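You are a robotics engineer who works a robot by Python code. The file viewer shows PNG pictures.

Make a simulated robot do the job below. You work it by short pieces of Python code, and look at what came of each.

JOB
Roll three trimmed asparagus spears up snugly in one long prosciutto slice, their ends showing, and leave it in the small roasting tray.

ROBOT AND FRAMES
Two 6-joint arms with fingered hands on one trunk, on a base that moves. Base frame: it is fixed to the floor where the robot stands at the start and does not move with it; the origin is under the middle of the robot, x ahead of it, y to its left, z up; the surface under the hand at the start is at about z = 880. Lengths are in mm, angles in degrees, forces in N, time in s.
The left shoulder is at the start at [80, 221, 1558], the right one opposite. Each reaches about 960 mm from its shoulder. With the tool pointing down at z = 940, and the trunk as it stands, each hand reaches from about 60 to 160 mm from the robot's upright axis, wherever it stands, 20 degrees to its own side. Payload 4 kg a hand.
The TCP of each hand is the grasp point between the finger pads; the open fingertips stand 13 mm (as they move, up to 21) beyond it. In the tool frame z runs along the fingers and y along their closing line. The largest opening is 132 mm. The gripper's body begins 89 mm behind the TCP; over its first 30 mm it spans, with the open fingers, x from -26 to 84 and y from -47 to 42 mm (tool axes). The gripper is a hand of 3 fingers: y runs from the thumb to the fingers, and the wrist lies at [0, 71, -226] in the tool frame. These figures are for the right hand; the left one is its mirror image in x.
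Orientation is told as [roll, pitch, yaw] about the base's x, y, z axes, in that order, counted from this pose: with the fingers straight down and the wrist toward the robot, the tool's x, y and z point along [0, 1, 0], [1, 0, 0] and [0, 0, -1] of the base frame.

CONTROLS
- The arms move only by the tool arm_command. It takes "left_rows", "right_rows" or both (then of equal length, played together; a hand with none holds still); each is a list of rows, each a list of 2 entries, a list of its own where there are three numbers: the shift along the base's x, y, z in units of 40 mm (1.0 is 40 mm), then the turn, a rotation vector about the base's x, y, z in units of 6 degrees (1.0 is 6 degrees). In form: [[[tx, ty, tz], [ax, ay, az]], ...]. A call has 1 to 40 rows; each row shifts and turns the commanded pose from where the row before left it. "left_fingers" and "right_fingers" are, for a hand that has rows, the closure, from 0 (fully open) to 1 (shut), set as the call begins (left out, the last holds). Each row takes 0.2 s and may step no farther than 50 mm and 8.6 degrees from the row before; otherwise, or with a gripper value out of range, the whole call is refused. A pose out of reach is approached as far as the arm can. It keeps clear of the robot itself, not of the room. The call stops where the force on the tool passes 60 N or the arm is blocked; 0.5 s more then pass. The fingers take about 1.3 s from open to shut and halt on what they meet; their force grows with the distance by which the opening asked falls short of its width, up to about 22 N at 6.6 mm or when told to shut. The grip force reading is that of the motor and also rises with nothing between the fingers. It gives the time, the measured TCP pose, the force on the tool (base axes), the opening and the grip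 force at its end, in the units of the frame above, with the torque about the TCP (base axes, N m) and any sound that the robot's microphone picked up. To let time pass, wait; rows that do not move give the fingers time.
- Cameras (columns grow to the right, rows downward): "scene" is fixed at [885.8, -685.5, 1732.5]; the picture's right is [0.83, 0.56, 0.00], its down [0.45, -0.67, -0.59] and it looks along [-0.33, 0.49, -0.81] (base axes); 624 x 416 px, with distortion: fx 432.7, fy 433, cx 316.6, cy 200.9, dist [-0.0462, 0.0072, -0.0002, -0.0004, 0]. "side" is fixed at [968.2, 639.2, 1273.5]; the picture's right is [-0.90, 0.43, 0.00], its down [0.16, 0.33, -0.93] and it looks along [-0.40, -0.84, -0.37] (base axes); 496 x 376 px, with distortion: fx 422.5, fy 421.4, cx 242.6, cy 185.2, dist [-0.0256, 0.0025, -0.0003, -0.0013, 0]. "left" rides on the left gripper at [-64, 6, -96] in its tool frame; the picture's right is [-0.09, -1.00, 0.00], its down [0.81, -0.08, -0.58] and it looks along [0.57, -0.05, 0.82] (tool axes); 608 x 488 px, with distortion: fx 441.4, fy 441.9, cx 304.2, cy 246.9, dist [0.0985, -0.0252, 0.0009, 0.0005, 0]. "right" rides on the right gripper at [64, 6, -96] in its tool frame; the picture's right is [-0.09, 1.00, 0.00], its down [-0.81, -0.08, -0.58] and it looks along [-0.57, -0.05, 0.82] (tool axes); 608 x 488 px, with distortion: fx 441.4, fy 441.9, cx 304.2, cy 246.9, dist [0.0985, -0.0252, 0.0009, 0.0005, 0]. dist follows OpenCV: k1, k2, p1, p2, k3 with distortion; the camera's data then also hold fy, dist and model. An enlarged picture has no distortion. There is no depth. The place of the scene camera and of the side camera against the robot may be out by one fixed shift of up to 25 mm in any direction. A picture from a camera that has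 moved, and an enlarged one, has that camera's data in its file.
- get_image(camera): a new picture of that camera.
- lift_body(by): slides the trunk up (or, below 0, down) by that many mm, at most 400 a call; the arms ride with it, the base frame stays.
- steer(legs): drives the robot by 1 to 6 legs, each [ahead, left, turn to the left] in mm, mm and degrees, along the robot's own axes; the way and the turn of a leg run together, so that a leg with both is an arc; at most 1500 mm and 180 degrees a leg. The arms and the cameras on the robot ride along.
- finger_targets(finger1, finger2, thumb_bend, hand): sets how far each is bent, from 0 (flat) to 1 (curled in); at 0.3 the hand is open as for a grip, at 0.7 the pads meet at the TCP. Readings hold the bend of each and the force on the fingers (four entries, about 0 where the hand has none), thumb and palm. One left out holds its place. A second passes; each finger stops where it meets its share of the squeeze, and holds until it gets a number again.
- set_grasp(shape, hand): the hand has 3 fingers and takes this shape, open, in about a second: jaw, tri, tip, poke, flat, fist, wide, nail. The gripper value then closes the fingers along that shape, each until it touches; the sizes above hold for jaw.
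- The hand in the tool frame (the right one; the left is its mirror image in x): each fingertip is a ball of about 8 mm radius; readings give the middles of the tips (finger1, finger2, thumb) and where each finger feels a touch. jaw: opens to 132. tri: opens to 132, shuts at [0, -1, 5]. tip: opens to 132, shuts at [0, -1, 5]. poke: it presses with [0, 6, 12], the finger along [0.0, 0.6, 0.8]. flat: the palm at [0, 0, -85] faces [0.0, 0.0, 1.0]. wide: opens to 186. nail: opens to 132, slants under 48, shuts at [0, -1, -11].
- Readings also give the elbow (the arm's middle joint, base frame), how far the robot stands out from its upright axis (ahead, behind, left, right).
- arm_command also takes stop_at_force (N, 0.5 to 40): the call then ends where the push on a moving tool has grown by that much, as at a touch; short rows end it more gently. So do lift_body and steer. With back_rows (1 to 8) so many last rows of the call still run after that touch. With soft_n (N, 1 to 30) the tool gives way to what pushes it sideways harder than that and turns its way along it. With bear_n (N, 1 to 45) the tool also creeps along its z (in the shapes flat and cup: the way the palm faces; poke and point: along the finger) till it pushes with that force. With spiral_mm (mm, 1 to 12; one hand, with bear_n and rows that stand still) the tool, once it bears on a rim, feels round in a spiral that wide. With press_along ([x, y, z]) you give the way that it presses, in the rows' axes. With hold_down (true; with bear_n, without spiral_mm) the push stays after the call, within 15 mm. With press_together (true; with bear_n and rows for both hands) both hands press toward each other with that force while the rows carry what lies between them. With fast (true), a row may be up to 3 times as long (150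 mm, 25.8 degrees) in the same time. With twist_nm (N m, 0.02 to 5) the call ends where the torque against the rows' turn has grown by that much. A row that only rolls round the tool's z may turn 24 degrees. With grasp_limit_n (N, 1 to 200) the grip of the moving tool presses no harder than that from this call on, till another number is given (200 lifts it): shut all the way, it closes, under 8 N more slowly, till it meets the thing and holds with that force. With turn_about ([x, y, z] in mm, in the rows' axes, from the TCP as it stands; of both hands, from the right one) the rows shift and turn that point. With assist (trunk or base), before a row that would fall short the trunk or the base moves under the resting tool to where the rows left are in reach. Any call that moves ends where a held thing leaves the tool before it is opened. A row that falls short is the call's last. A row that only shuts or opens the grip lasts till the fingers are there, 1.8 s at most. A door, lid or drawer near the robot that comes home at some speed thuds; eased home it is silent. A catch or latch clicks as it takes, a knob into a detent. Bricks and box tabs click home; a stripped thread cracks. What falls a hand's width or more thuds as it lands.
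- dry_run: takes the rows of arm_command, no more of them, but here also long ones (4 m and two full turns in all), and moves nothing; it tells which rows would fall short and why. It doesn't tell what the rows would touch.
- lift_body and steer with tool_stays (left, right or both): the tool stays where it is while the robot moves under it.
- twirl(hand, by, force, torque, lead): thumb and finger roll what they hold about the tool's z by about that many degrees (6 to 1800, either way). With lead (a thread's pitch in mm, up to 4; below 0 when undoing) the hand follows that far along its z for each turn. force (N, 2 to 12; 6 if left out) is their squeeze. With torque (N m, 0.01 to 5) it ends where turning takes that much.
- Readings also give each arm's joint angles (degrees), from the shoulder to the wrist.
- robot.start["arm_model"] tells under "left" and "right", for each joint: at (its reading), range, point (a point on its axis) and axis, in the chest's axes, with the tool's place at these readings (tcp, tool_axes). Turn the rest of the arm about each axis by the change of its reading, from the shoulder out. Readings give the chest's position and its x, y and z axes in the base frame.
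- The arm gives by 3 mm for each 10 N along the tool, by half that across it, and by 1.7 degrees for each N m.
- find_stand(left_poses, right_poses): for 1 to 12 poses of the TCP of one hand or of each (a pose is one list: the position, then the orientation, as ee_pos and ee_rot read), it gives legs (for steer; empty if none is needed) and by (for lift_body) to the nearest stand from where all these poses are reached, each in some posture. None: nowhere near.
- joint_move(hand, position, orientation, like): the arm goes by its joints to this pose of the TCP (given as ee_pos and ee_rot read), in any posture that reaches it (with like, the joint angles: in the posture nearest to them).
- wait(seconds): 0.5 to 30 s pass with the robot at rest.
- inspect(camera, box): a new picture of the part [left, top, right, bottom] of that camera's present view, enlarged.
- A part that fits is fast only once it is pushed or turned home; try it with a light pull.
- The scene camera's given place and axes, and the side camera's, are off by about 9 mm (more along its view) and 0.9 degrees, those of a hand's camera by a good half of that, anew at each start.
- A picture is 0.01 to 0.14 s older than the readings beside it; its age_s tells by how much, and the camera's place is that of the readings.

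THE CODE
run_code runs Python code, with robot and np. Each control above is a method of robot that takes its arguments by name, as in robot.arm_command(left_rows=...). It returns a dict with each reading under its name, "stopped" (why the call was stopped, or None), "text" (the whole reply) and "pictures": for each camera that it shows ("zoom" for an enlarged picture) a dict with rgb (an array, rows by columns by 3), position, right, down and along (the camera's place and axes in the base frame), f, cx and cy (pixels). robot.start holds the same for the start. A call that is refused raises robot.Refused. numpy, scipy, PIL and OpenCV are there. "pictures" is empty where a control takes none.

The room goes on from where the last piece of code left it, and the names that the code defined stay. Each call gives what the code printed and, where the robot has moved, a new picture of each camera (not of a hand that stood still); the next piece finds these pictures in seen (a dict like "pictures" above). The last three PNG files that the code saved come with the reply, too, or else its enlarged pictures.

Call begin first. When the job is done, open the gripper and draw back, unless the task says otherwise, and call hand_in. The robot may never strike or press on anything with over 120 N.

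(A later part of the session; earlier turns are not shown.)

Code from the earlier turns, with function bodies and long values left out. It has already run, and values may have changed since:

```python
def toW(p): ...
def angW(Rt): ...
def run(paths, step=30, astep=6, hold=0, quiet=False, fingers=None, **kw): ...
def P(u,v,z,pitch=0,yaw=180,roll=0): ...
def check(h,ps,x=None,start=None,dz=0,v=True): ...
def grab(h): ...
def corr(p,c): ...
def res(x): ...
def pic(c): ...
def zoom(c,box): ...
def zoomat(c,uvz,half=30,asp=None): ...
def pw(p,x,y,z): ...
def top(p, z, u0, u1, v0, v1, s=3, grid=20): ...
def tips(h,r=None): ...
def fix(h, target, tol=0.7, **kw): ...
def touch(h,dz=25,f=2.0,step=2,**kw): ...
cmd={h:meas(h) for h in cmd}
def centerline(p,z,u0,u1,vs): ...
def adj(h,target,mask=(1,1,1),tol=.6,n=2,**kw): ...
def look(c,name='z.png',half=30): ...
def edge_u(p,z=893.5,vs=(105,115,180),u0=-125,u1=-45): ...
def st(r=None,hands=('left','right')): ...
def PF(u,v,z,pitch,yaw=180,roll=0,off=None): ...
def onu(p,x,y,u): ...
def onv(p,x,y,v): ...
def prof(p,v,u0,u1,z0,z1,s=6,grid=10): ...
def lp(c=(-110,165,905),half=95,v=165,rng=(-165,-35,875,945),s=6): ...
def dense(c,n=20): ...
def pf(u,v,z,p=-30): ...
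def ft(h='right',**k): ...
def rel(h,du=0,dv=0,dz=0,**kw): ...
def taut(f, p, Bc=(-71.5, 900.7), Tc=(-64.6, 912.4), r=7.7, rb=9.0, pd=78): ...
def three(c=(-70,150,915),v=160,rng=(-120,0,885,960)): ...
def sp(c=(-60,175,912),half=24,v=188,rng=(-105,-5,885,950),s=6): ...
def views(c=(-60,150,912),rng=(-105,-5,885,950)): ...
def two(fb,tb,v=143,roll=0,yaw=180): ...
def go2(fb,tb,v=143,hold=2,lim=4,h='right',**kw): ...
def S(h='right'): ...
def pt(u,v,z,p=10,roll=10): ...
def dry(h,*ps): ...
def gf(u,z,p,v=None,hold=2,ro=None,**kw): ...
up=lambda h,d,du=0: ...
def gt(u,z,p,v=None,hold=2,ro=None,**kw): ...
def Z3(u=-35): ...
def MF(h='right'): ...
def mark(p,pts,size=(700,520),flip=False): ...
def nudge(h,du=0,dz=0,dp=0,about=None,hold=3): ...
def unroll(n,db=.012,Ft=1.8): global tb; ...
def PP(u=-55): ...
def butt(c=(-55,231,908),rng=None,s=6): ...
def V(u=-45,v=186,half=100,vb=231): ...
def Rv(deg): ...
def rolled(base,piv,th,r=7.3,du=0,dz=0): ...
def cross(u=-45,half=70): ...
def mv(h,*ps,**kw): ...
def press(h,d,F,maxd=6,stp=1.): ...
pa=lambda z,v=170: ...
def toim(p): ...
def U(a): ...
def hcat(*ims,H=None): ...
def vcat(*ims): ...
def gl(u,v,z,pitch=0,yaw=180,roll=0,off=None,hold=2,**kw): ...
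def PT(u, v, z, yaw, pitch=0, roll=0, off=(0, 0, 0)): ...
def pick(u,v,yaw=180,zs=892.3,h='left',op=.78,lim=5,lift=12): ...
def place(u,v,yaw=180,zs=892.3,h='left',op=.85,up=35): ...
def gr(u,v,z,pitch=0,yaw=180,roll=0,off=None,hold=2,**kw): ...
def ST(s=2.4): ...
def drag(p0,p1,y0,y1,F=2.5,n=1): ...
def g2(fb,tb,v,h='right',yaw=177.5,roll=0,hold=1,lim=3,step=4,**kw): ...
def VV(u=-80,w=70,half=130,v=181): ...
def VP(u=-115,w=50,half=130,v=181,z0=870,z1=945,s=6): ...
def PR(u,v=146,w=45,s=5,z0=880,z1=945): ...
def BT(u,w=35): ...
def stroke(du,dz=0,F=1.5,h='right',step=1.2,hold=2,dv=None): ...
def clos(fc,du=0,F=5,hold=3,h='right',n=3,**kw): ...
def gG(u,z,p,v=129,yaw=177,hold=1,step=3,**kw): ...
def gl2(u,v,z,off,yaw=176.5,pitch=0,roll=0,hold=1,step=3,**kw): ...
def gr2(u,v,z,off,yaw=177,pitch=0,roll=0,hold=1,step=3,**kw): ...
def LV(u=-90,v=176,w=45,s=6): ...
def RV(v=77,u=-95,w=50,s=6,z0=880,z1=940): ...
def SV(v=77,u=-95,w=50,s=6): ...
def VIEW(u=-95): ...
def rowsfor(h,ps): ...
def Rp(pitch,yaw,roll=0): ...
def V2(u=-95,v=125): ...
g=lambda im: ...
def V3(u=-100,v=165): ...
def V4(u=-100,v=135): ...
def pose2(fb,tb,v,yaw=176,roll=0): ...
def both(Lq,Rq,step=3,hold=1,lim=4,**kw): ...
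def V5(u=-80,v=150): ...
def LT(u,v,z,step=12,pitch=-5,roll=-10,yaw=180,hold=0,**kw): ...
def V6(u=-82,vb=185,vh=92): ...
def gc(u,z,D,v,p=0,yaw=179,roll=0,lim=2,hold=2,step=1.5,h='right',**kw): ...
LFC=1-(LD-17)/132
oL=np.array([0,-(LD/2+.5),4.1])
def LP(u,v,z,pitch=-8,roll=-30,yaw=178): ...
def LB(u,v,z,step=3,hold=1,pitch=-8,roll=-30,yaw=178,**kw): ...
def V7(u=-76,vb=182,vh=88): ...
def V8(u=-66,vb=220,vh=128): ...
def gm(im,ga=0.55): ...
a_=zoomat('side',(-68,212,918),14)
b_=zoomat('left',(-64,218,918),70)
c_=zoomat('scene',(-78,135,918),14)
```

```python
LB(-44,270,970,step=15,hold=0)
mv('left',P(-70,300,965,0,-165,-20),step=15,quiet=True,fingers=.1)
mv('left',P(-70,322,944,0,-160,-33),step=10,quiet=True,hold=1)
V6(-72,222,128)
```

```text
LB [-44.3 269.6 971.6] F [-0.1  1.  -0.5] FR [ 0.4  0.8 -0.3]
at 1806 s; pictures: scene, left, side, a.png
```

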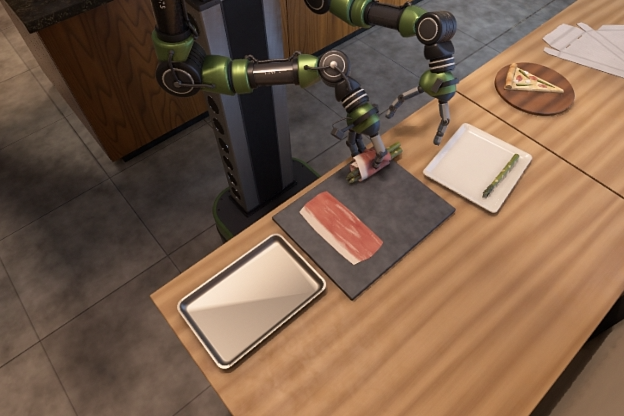

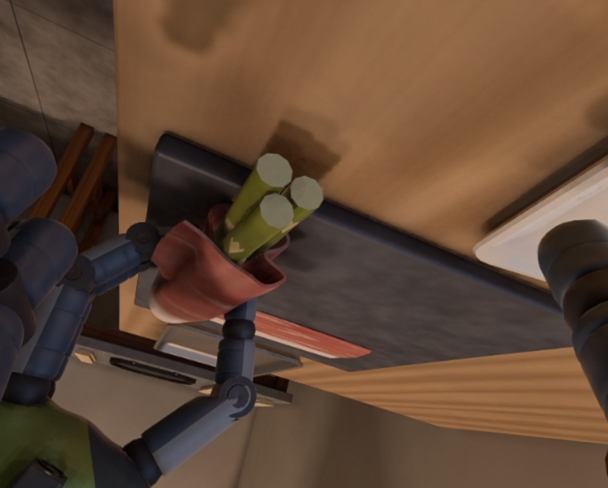

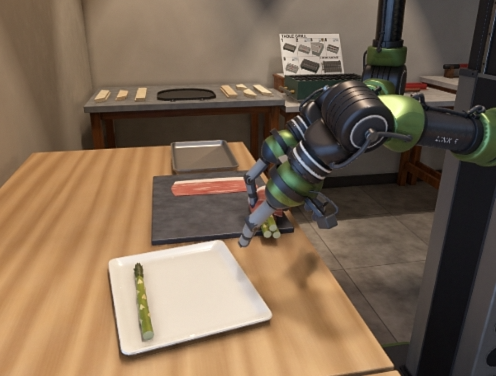

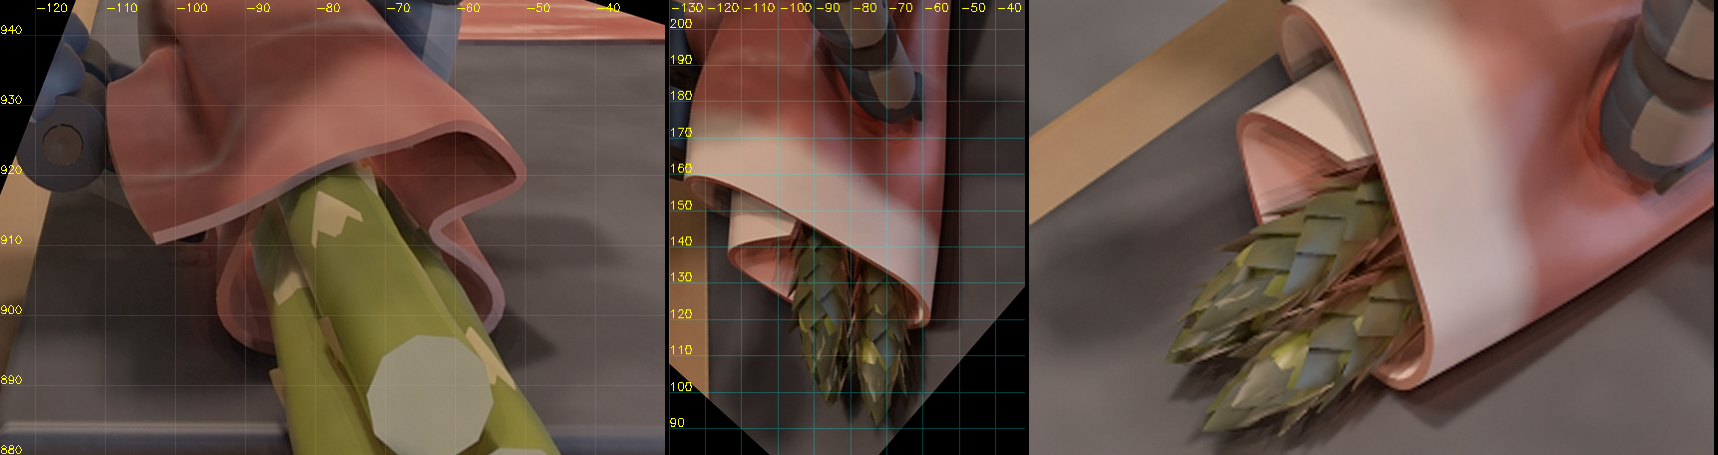

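```python
mv('left',P(-70,300,965,0,-165,-20),step=10,quiet=True)
LB(-40,270,968,step=15,hold=0,fingers=LFC)
LB(-38,206,950,step=12,hold=0)
LB(-38,204,920,step=6,hold=0)
LB(-46,204,917,step=3,hold=0)
LB(-52,204,922,step=3,hold=0)
LB(-57,204,928,step=3,hold=2)
V7(-72,222,128)
```

```text
LB [-41.3 268.1 966.9] F [-0.6  0.  -0.1] FR [-0.3 -0.2  0.5] 
LB [-39.8 204.3 950. ] F [ 0.4 -0.9  0.2] FR [-0.3 -0.2 -0.2] 
LB [-38.6 202.5 920. ] F [-0.2  0.6 -0.4] FR [ 0.8 -0.5 -0.5] 
LB [-47.  202.8 917.6] F [ 1.   0.1 -0.3] FR [-0.5 -0.3  0.1] 
LB [-51.7 201.9 923.2] F [ 0.4 -0.2  0.2] FR [ 0.2 -0.5  0.1] 
LB [-57.4 200.8 928.8] F [ 0.2 -0.   0.3] FR [-1.5 -0.3  0.4]
at 1815 s; pictures: scene, left, side, a.png, b.png
```

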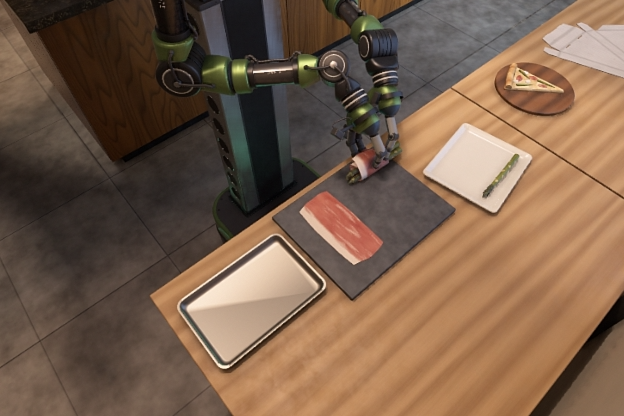

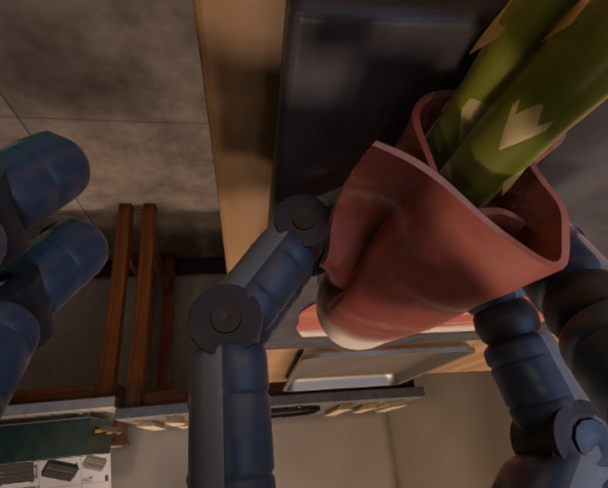

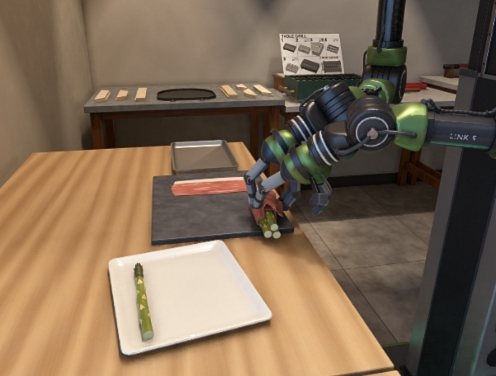

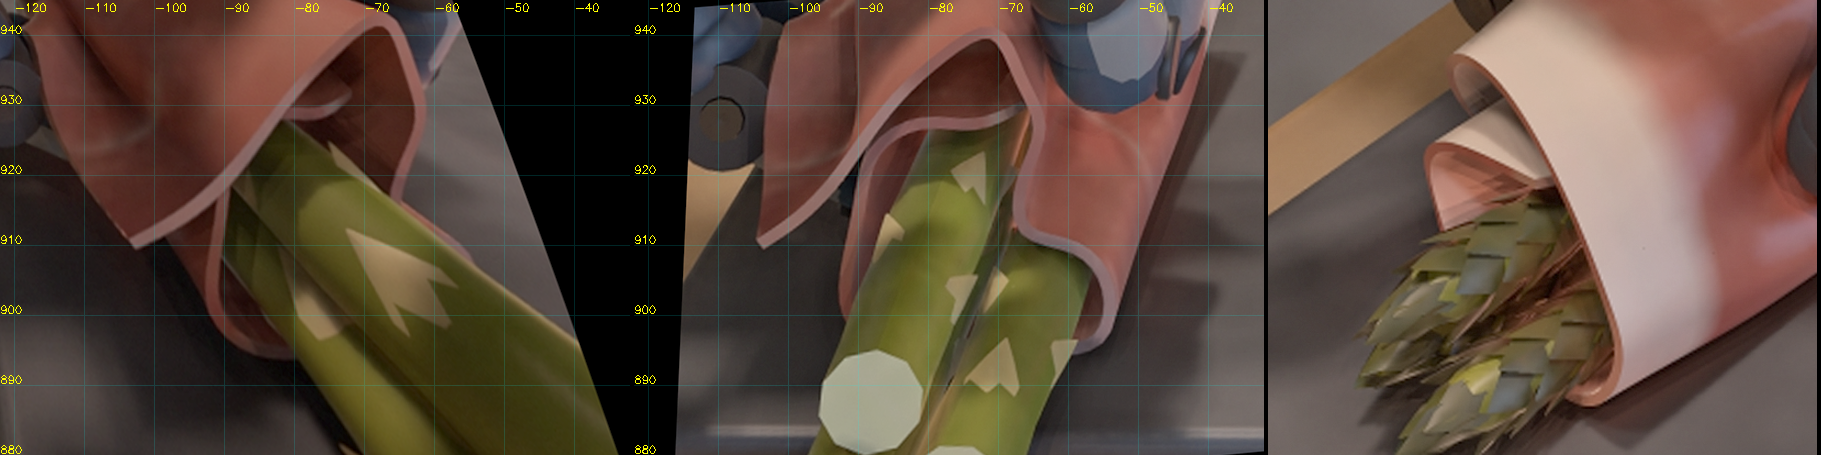

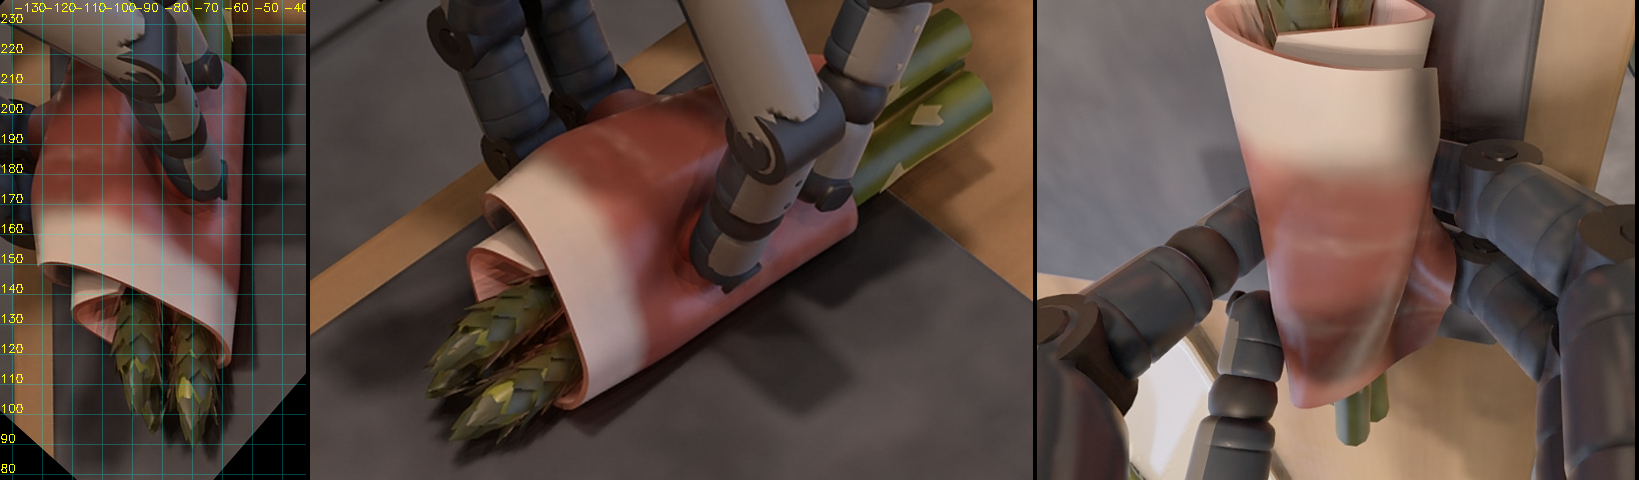

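```python
S('right')
a_=zoomat('side',(-74,215,920),15); b_=zoomat('left',(-72,218,926),75); c_=zoomat('side',(-80,268,908),18)
hcat(gm(a_['rgb']),gm(b_['rgb']),prof(c_,268,-120,-40,880,940,s=7),H=440).save('a.png')
```

```text
f [-98.3 905.9] t [-60.1 919.6] v 173.2 F [-1.5 -0.3  0.4] ff [0.  0.  0.1 0.  0.  0. ] bend [0.62, 0.63, 0.63] None
at 1815 s; pictures: a.png
```

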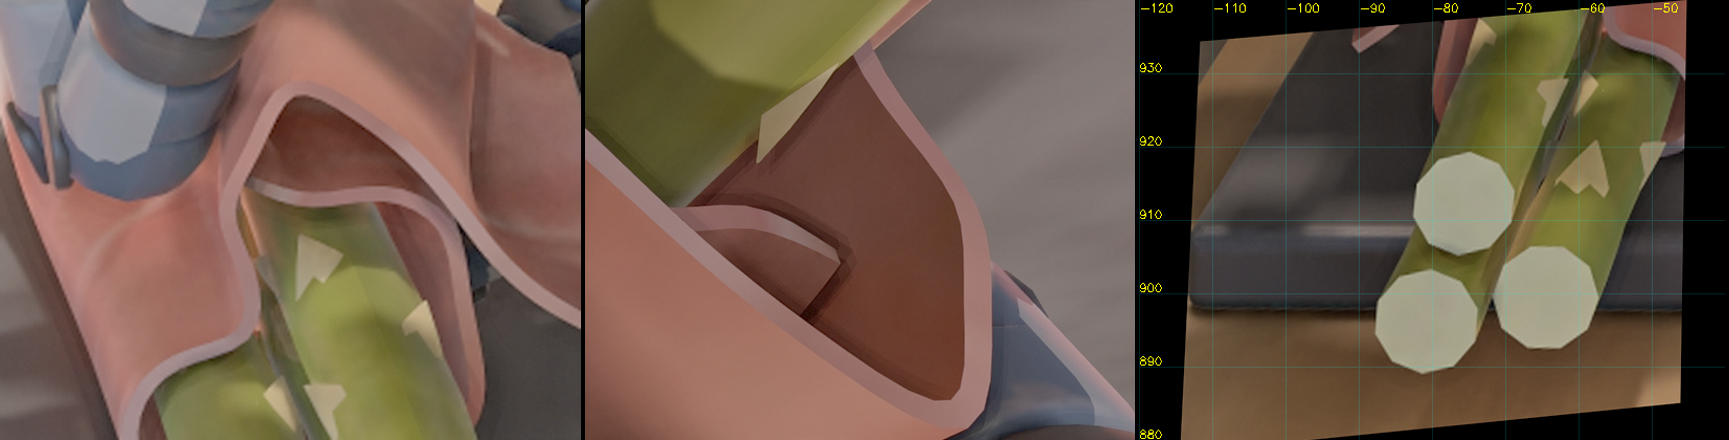

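```python
LB(-60.5,202,927.5,step=2,hold=0)
LB(-64,202,927.5,step=1.5,hold=3)
V7(-72,222,128)
```

```text
LB [-61.3 200.2 929.2] F [0.1 0.4 0.5] FR [-0.8 -0.   0.4] 
LB [-65.1 200.4 928.4] F [ 0.2 -0.2  0.2] FR [-0.2 -0.8  0.8]
at 1817 s; pictures: scene, left, side, a.png, b.png
```

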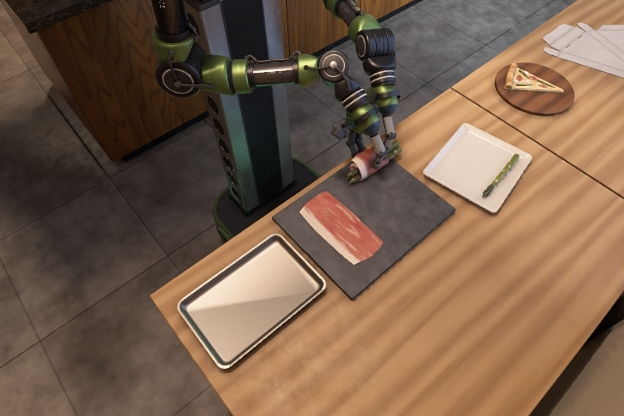

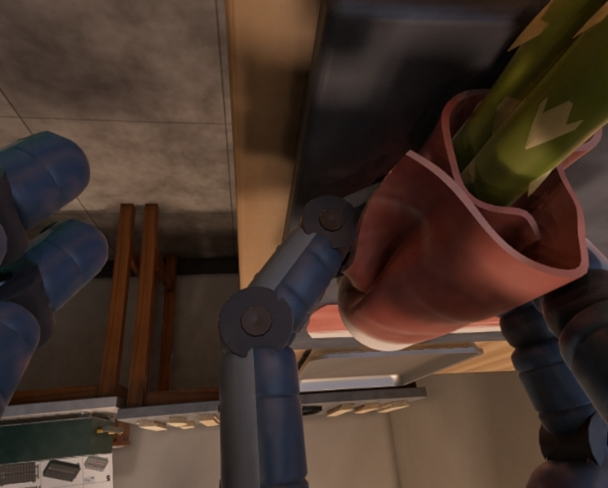

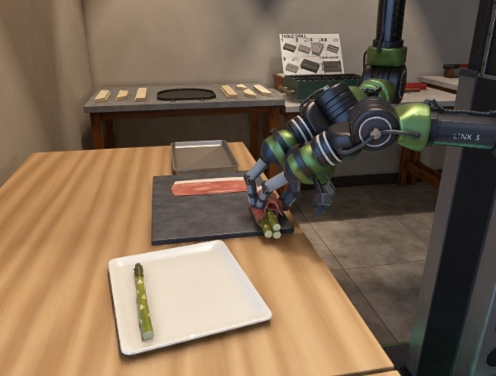

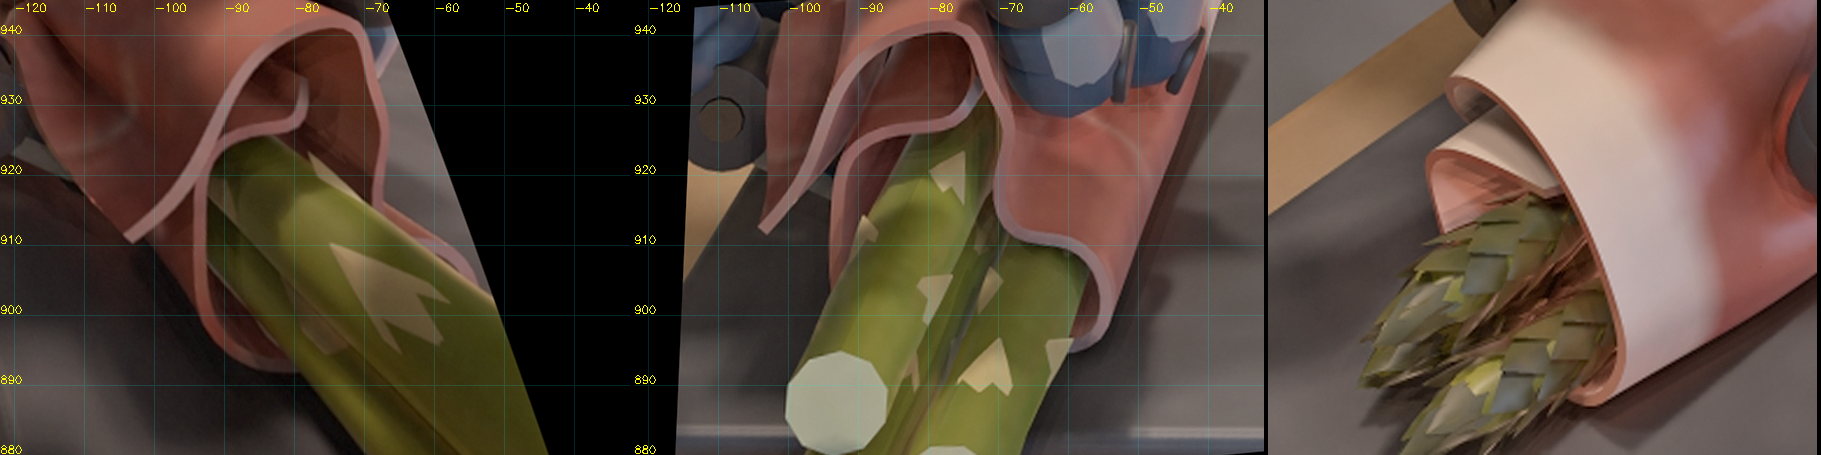

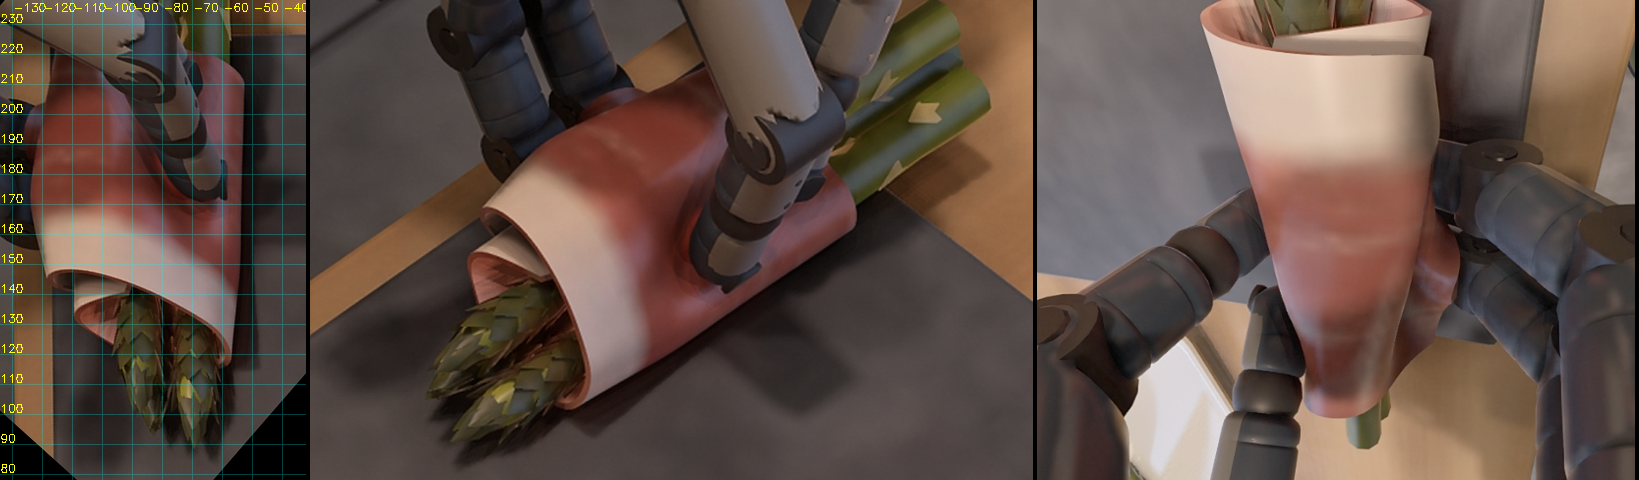

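```python
LB(-56,203,926,step=3,hold=0)
LB(-46,204,919,step=4,hold=0)
LB(-44,205,906,step=4,hold=0)
LB(-47.5,205,904.5,step=2,hold=1)
g2((-97.5,906),(-56,918.5),173,yaw=180,hold=1,lim=2,step=1.5)
g2((-97,906.5),(-51.5,916),173,yaw=180,hold=2,lim=2,step=1.5)
V7(-72,222,128)
for p_ in (35,45,55,62):
    r=robot.dry_run(right_rows=rowsfor('right',[PT(-58,173,922,180,p_,0)]))
    print(p_,r['text'][:200])
```

```text
LB [-57.5 201.  928. ] F [ 0.2 -0.1 -0.6] FR [-1.1  0.3  0.6] 
LB [-45.4 202.2 920. ] F [ 0.4  0.1 -0.2] FR [-0.8 -0.4  0. ] 
LB [-45.3 204.6 906.4] F [-0.1 -0.7  0.4] FR [-1.  -0.3 -0.3] 
LB [-48.  203.7 905.3] F [ 0.6  0.3 -0.1] FR [0.4 0.1 0.2] 
f [-97.3 906.2] t [-56.9 919.5] v 174.6 p -17 F [-0.1 -0.8 -0.8] ff [0.  0.  0.1] 
f [-98.2 905.8] t [-53.4 915.4] v 173.4 p -12 F [ 0.1 -0.1 -0.1] ff [0. 0. 0.] 
35 every row is in reach
right fingertips at the last pose, as now bent (base frame): [[579.0, -45.0, 931.0], [586.0, -22.0, 930.0], [620.0, -43.0, 904.0]]
45 every row is in reach
right fingertips at the last pose, as now bent (base frame): [[581.0, -45.0, 934.0], [588.0, -22.0, 933.0], [617.0, -43.0, 902.0]]
55 every row is in reach
right fingertips at the last pose, as now bent (base frame): [[584.0, -46.0, 937.0], [590.0, -23.0, 937.0], [613.0, -42.0, 899.0]]
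62 every row is in reach
right fingertips at the last pose, as now bent (base frame): [[586.0, -47.0, 939.0], [592.0, -23.0, 938.0], [611.0, -41.0, 898.0]]
at 1823 s; pictures: scene, right, left, side, a.png, b.png
```

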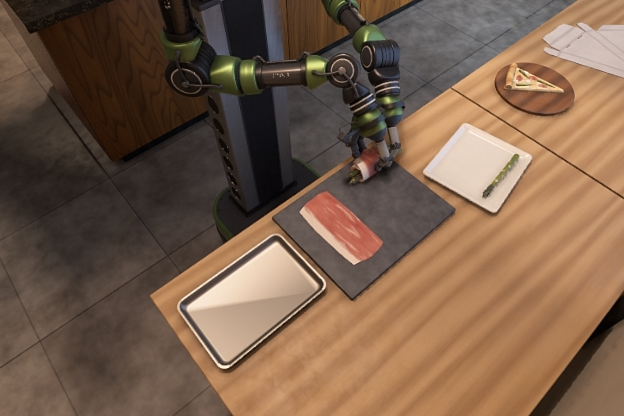

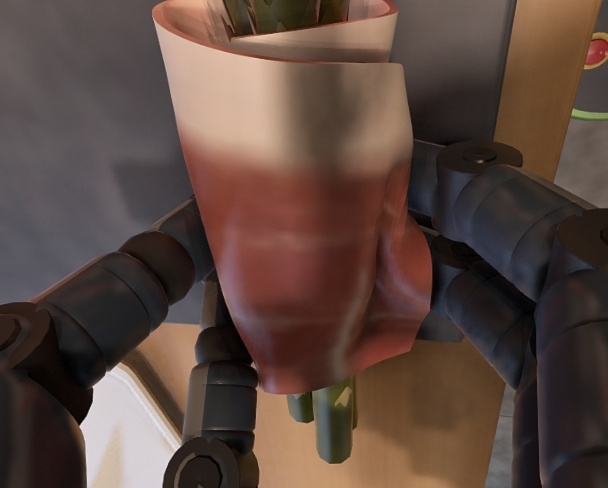

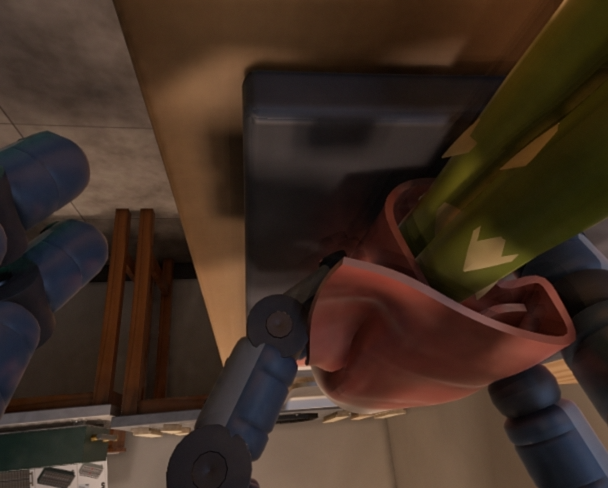

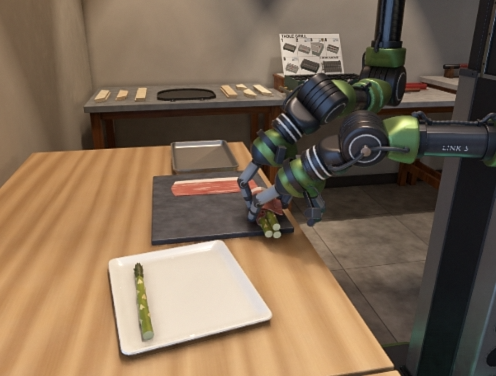

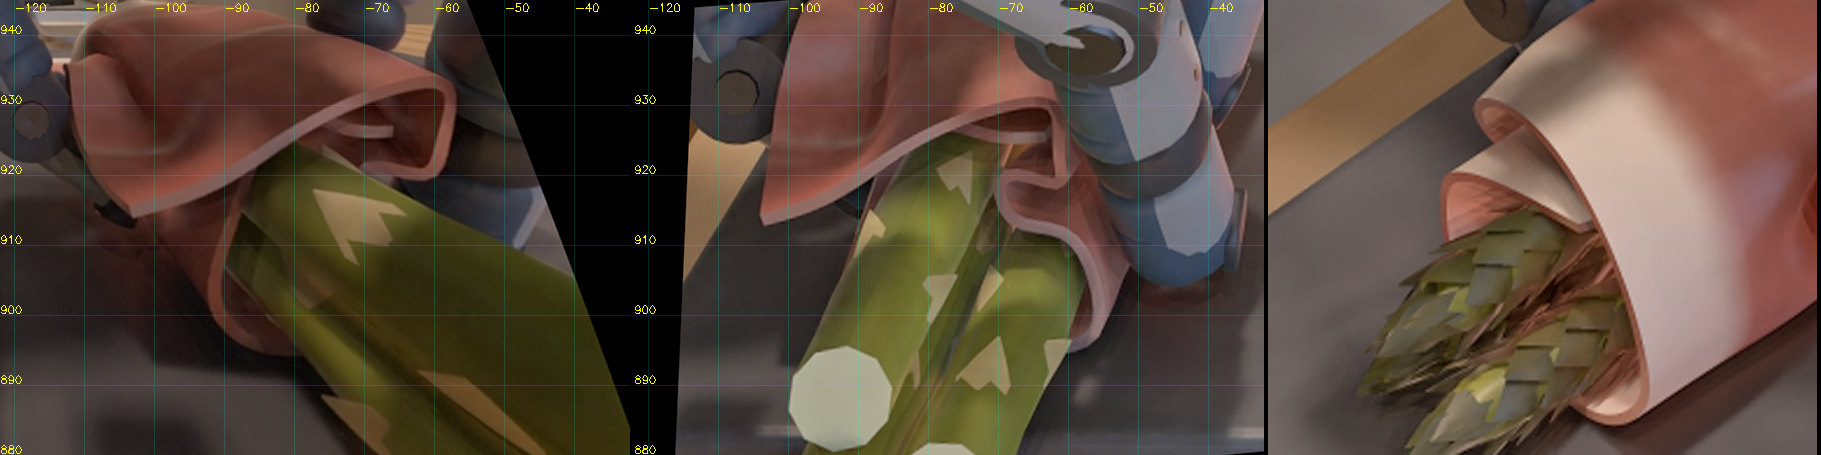

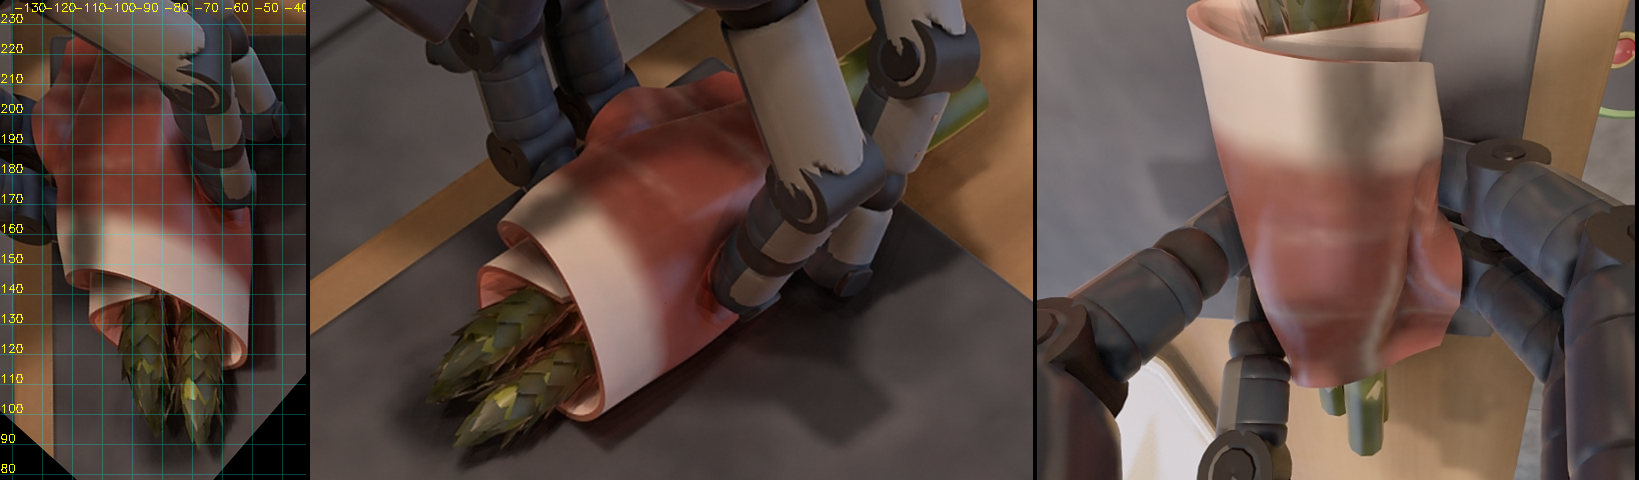

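```python
g2((-96,910),(-50.5,914),173,yaw=180,hold=0,lim=2,step=2)
g2((-93,914.5),(-49.5,913),173,yaw=180,hold=1,lim=2,step=1.5)
g2((-89.5,918.5),(-49,913),173,yaw=180,hold=1,lim=2,step=1.5)
g2((-86,922.5),(-48.5,913),173,yaw=180,hold=2,lim=2,step=1.5)
V7(-72,222,128)
```

```text
f [-96.7 908.5] t [-50.7 913. ] v 172.8 p -5 F [-0.   0.1  1. ] ff [0. 0. 0.] 
f [-93.9 914.3] t [-53.3 912.2] v 173.6 p 2 F [ 0.5 -0.7 -1. ] ff [0.  0.  0.1] 
f [-91.1 918.4] t [-50.3 912.3] v 173.7 p 8 F [-0.5  0.2 -1. ] ff [0.  0.2 0. ] 
f [-85.9 922.8] t [-50.7 913.5] v 174.6 p 14 F [-0.6 -0.4 -0.2] ff [0. 0. 0.]
at 1827 s; pictures: scene, right, side, a.png, b.png
```

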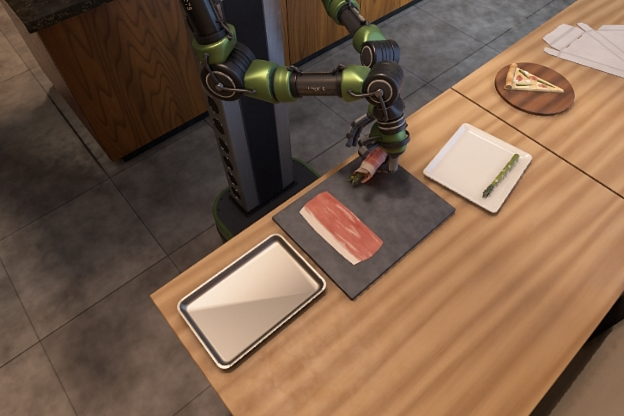

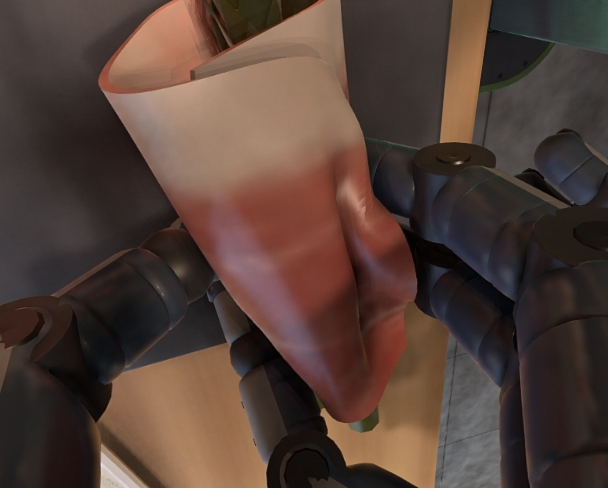

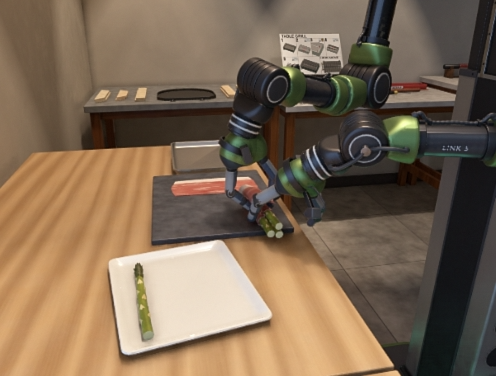

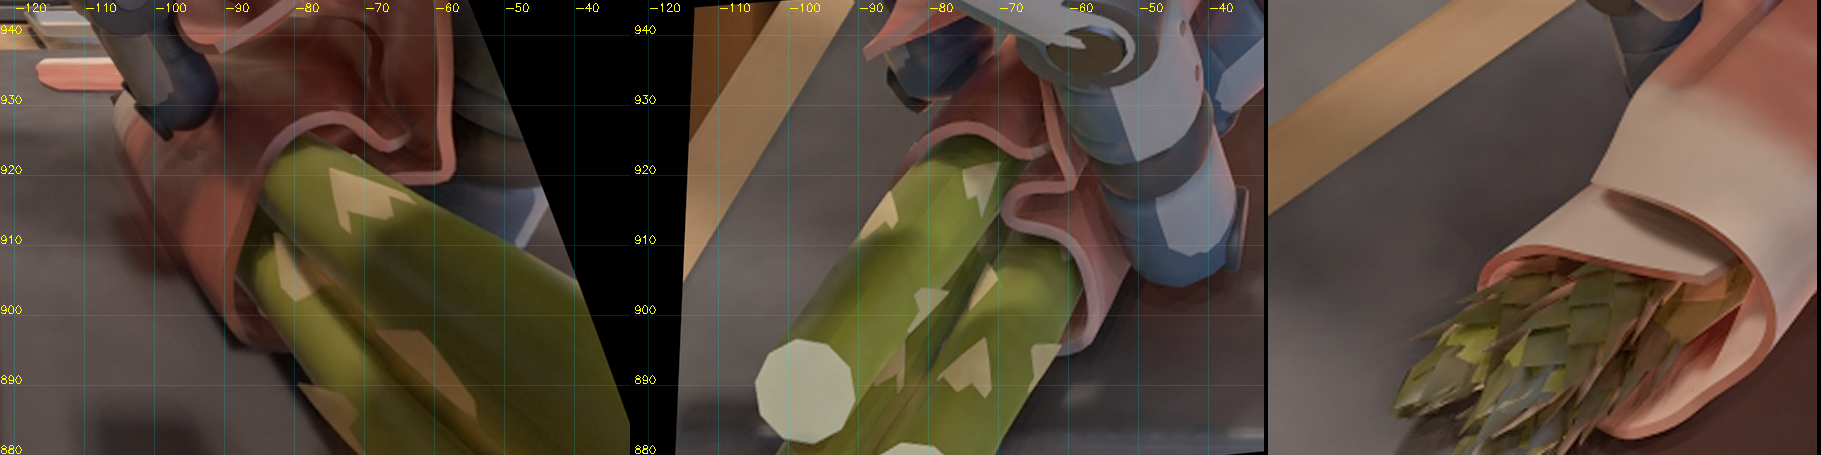

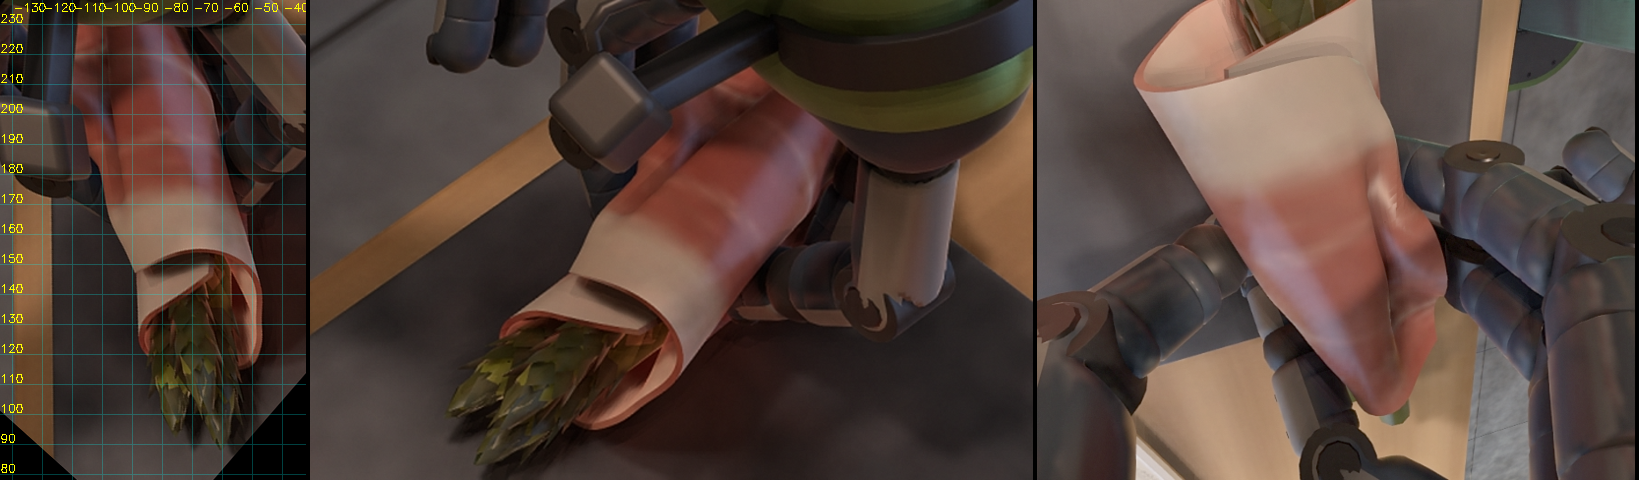

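```python
LB(-40,205,906,step=3,hold=0)
LB(-30,207,910,step=5,hold=3)
V7(-72,222,128)
```

```text
LB [-40.4 203.7 906.9] F [-0.8  0.5 -0.2] FR [ 0.6  0.2 -0.1] 
LB [-30.3 205.  912.3] F [ 0.1 -0.1 -0.1] FR [0.3 0.4 0.7]
at 1830 s; pictures: scene, left, side, a.png, b.png
```

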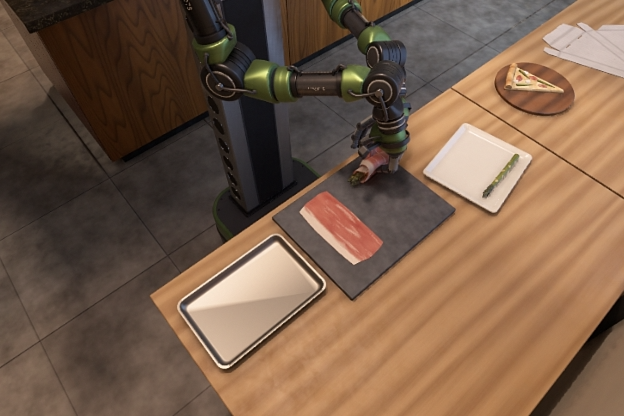

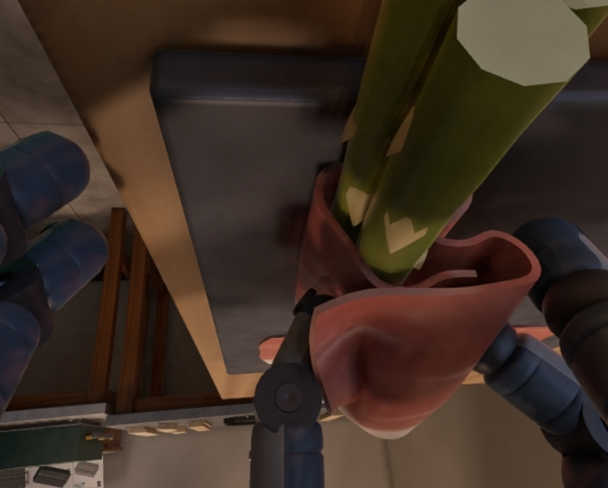

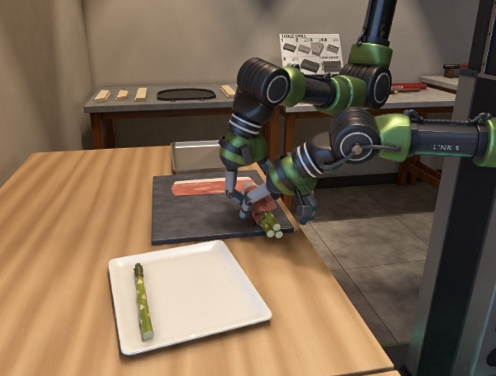

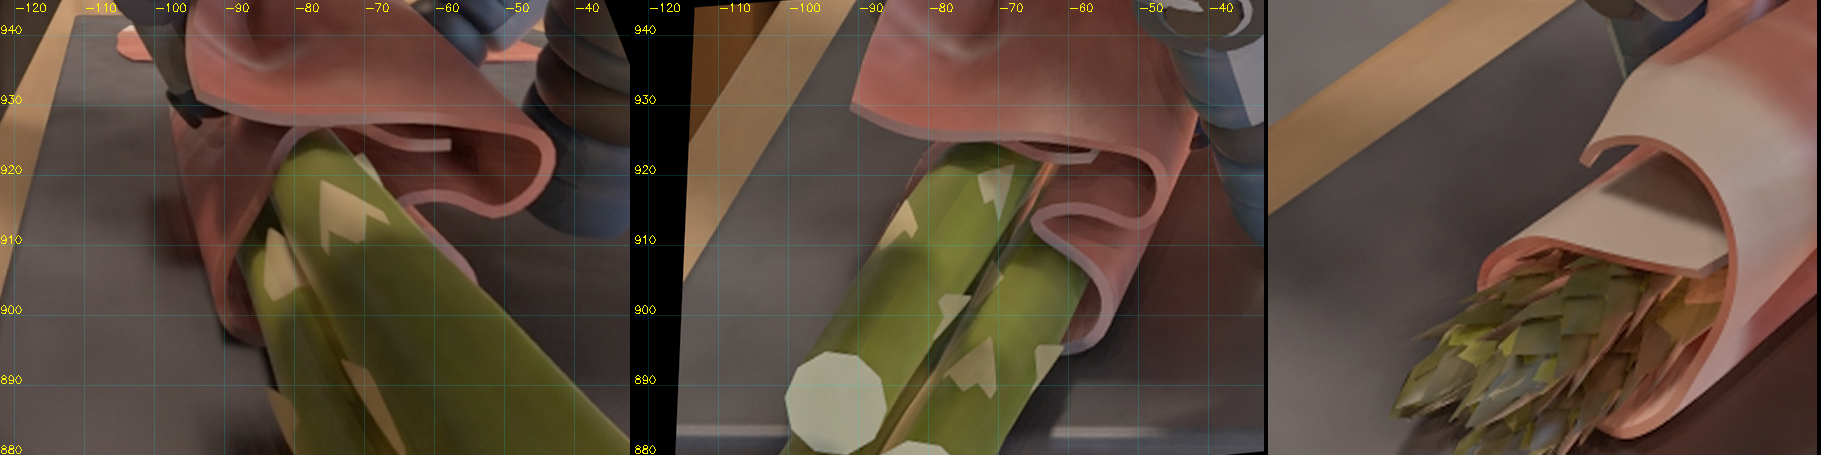

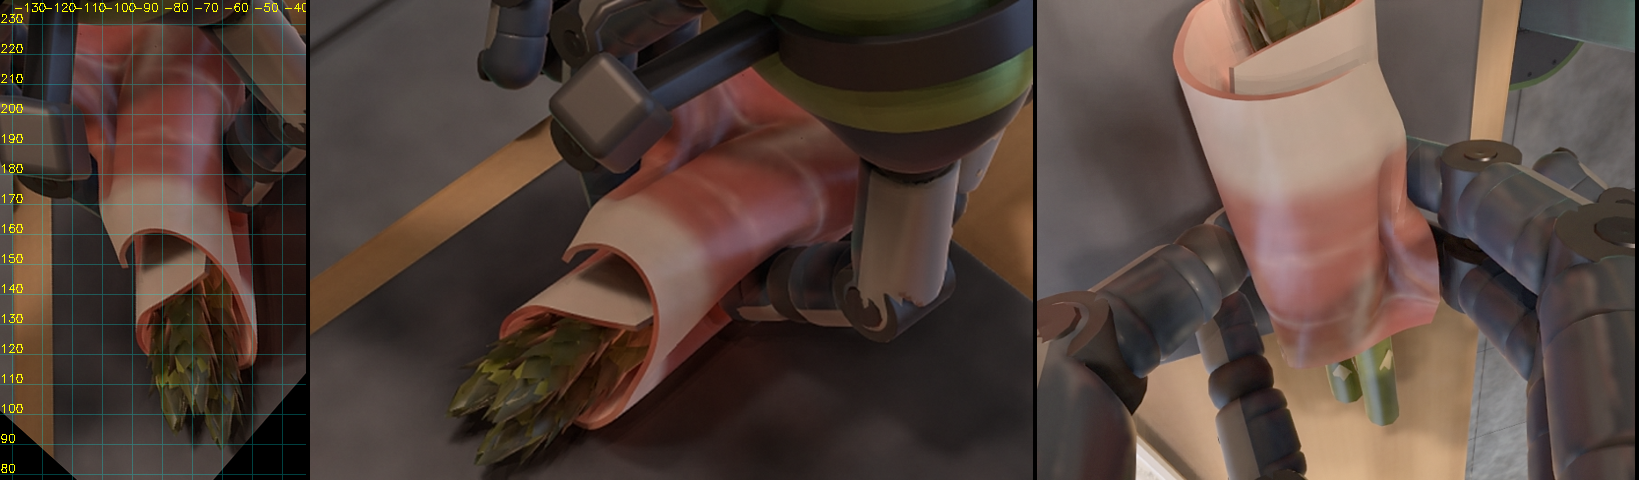

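```python
g2((-82.5,927.5),(-47,912.5),173,yaw=183,hold=0,lim=2,step=2)
g2((-76,931.3),(-46,912),173,yaw=184,hold=0,lim=2,step=2)
g2((-69.5,932),(-45,911.5),173,yaw=184,hold=2,lim=2,step=2)
V7(-72,222,128)
```

```text
f [-84.6 926.3] t [-51.5 912.5] v 176.3 p 23 F [ 0.9  0.  -0.4] ff [0.  0.1 0. ] 
f [-75.4 931.2] t [-46.  911.4] v 176.9 p 33 F [ 0.7 -1.2 -0.2] ff [0. 0. 0.] 
f [-70.1 931.1] t [-44.7 911.4] v 174.4 p 40 F [-0.2 -0.   0.4] ff [0.1 0.  0.1]
at 1833 s; pictures: scene, right, side, a.png, b.png
```

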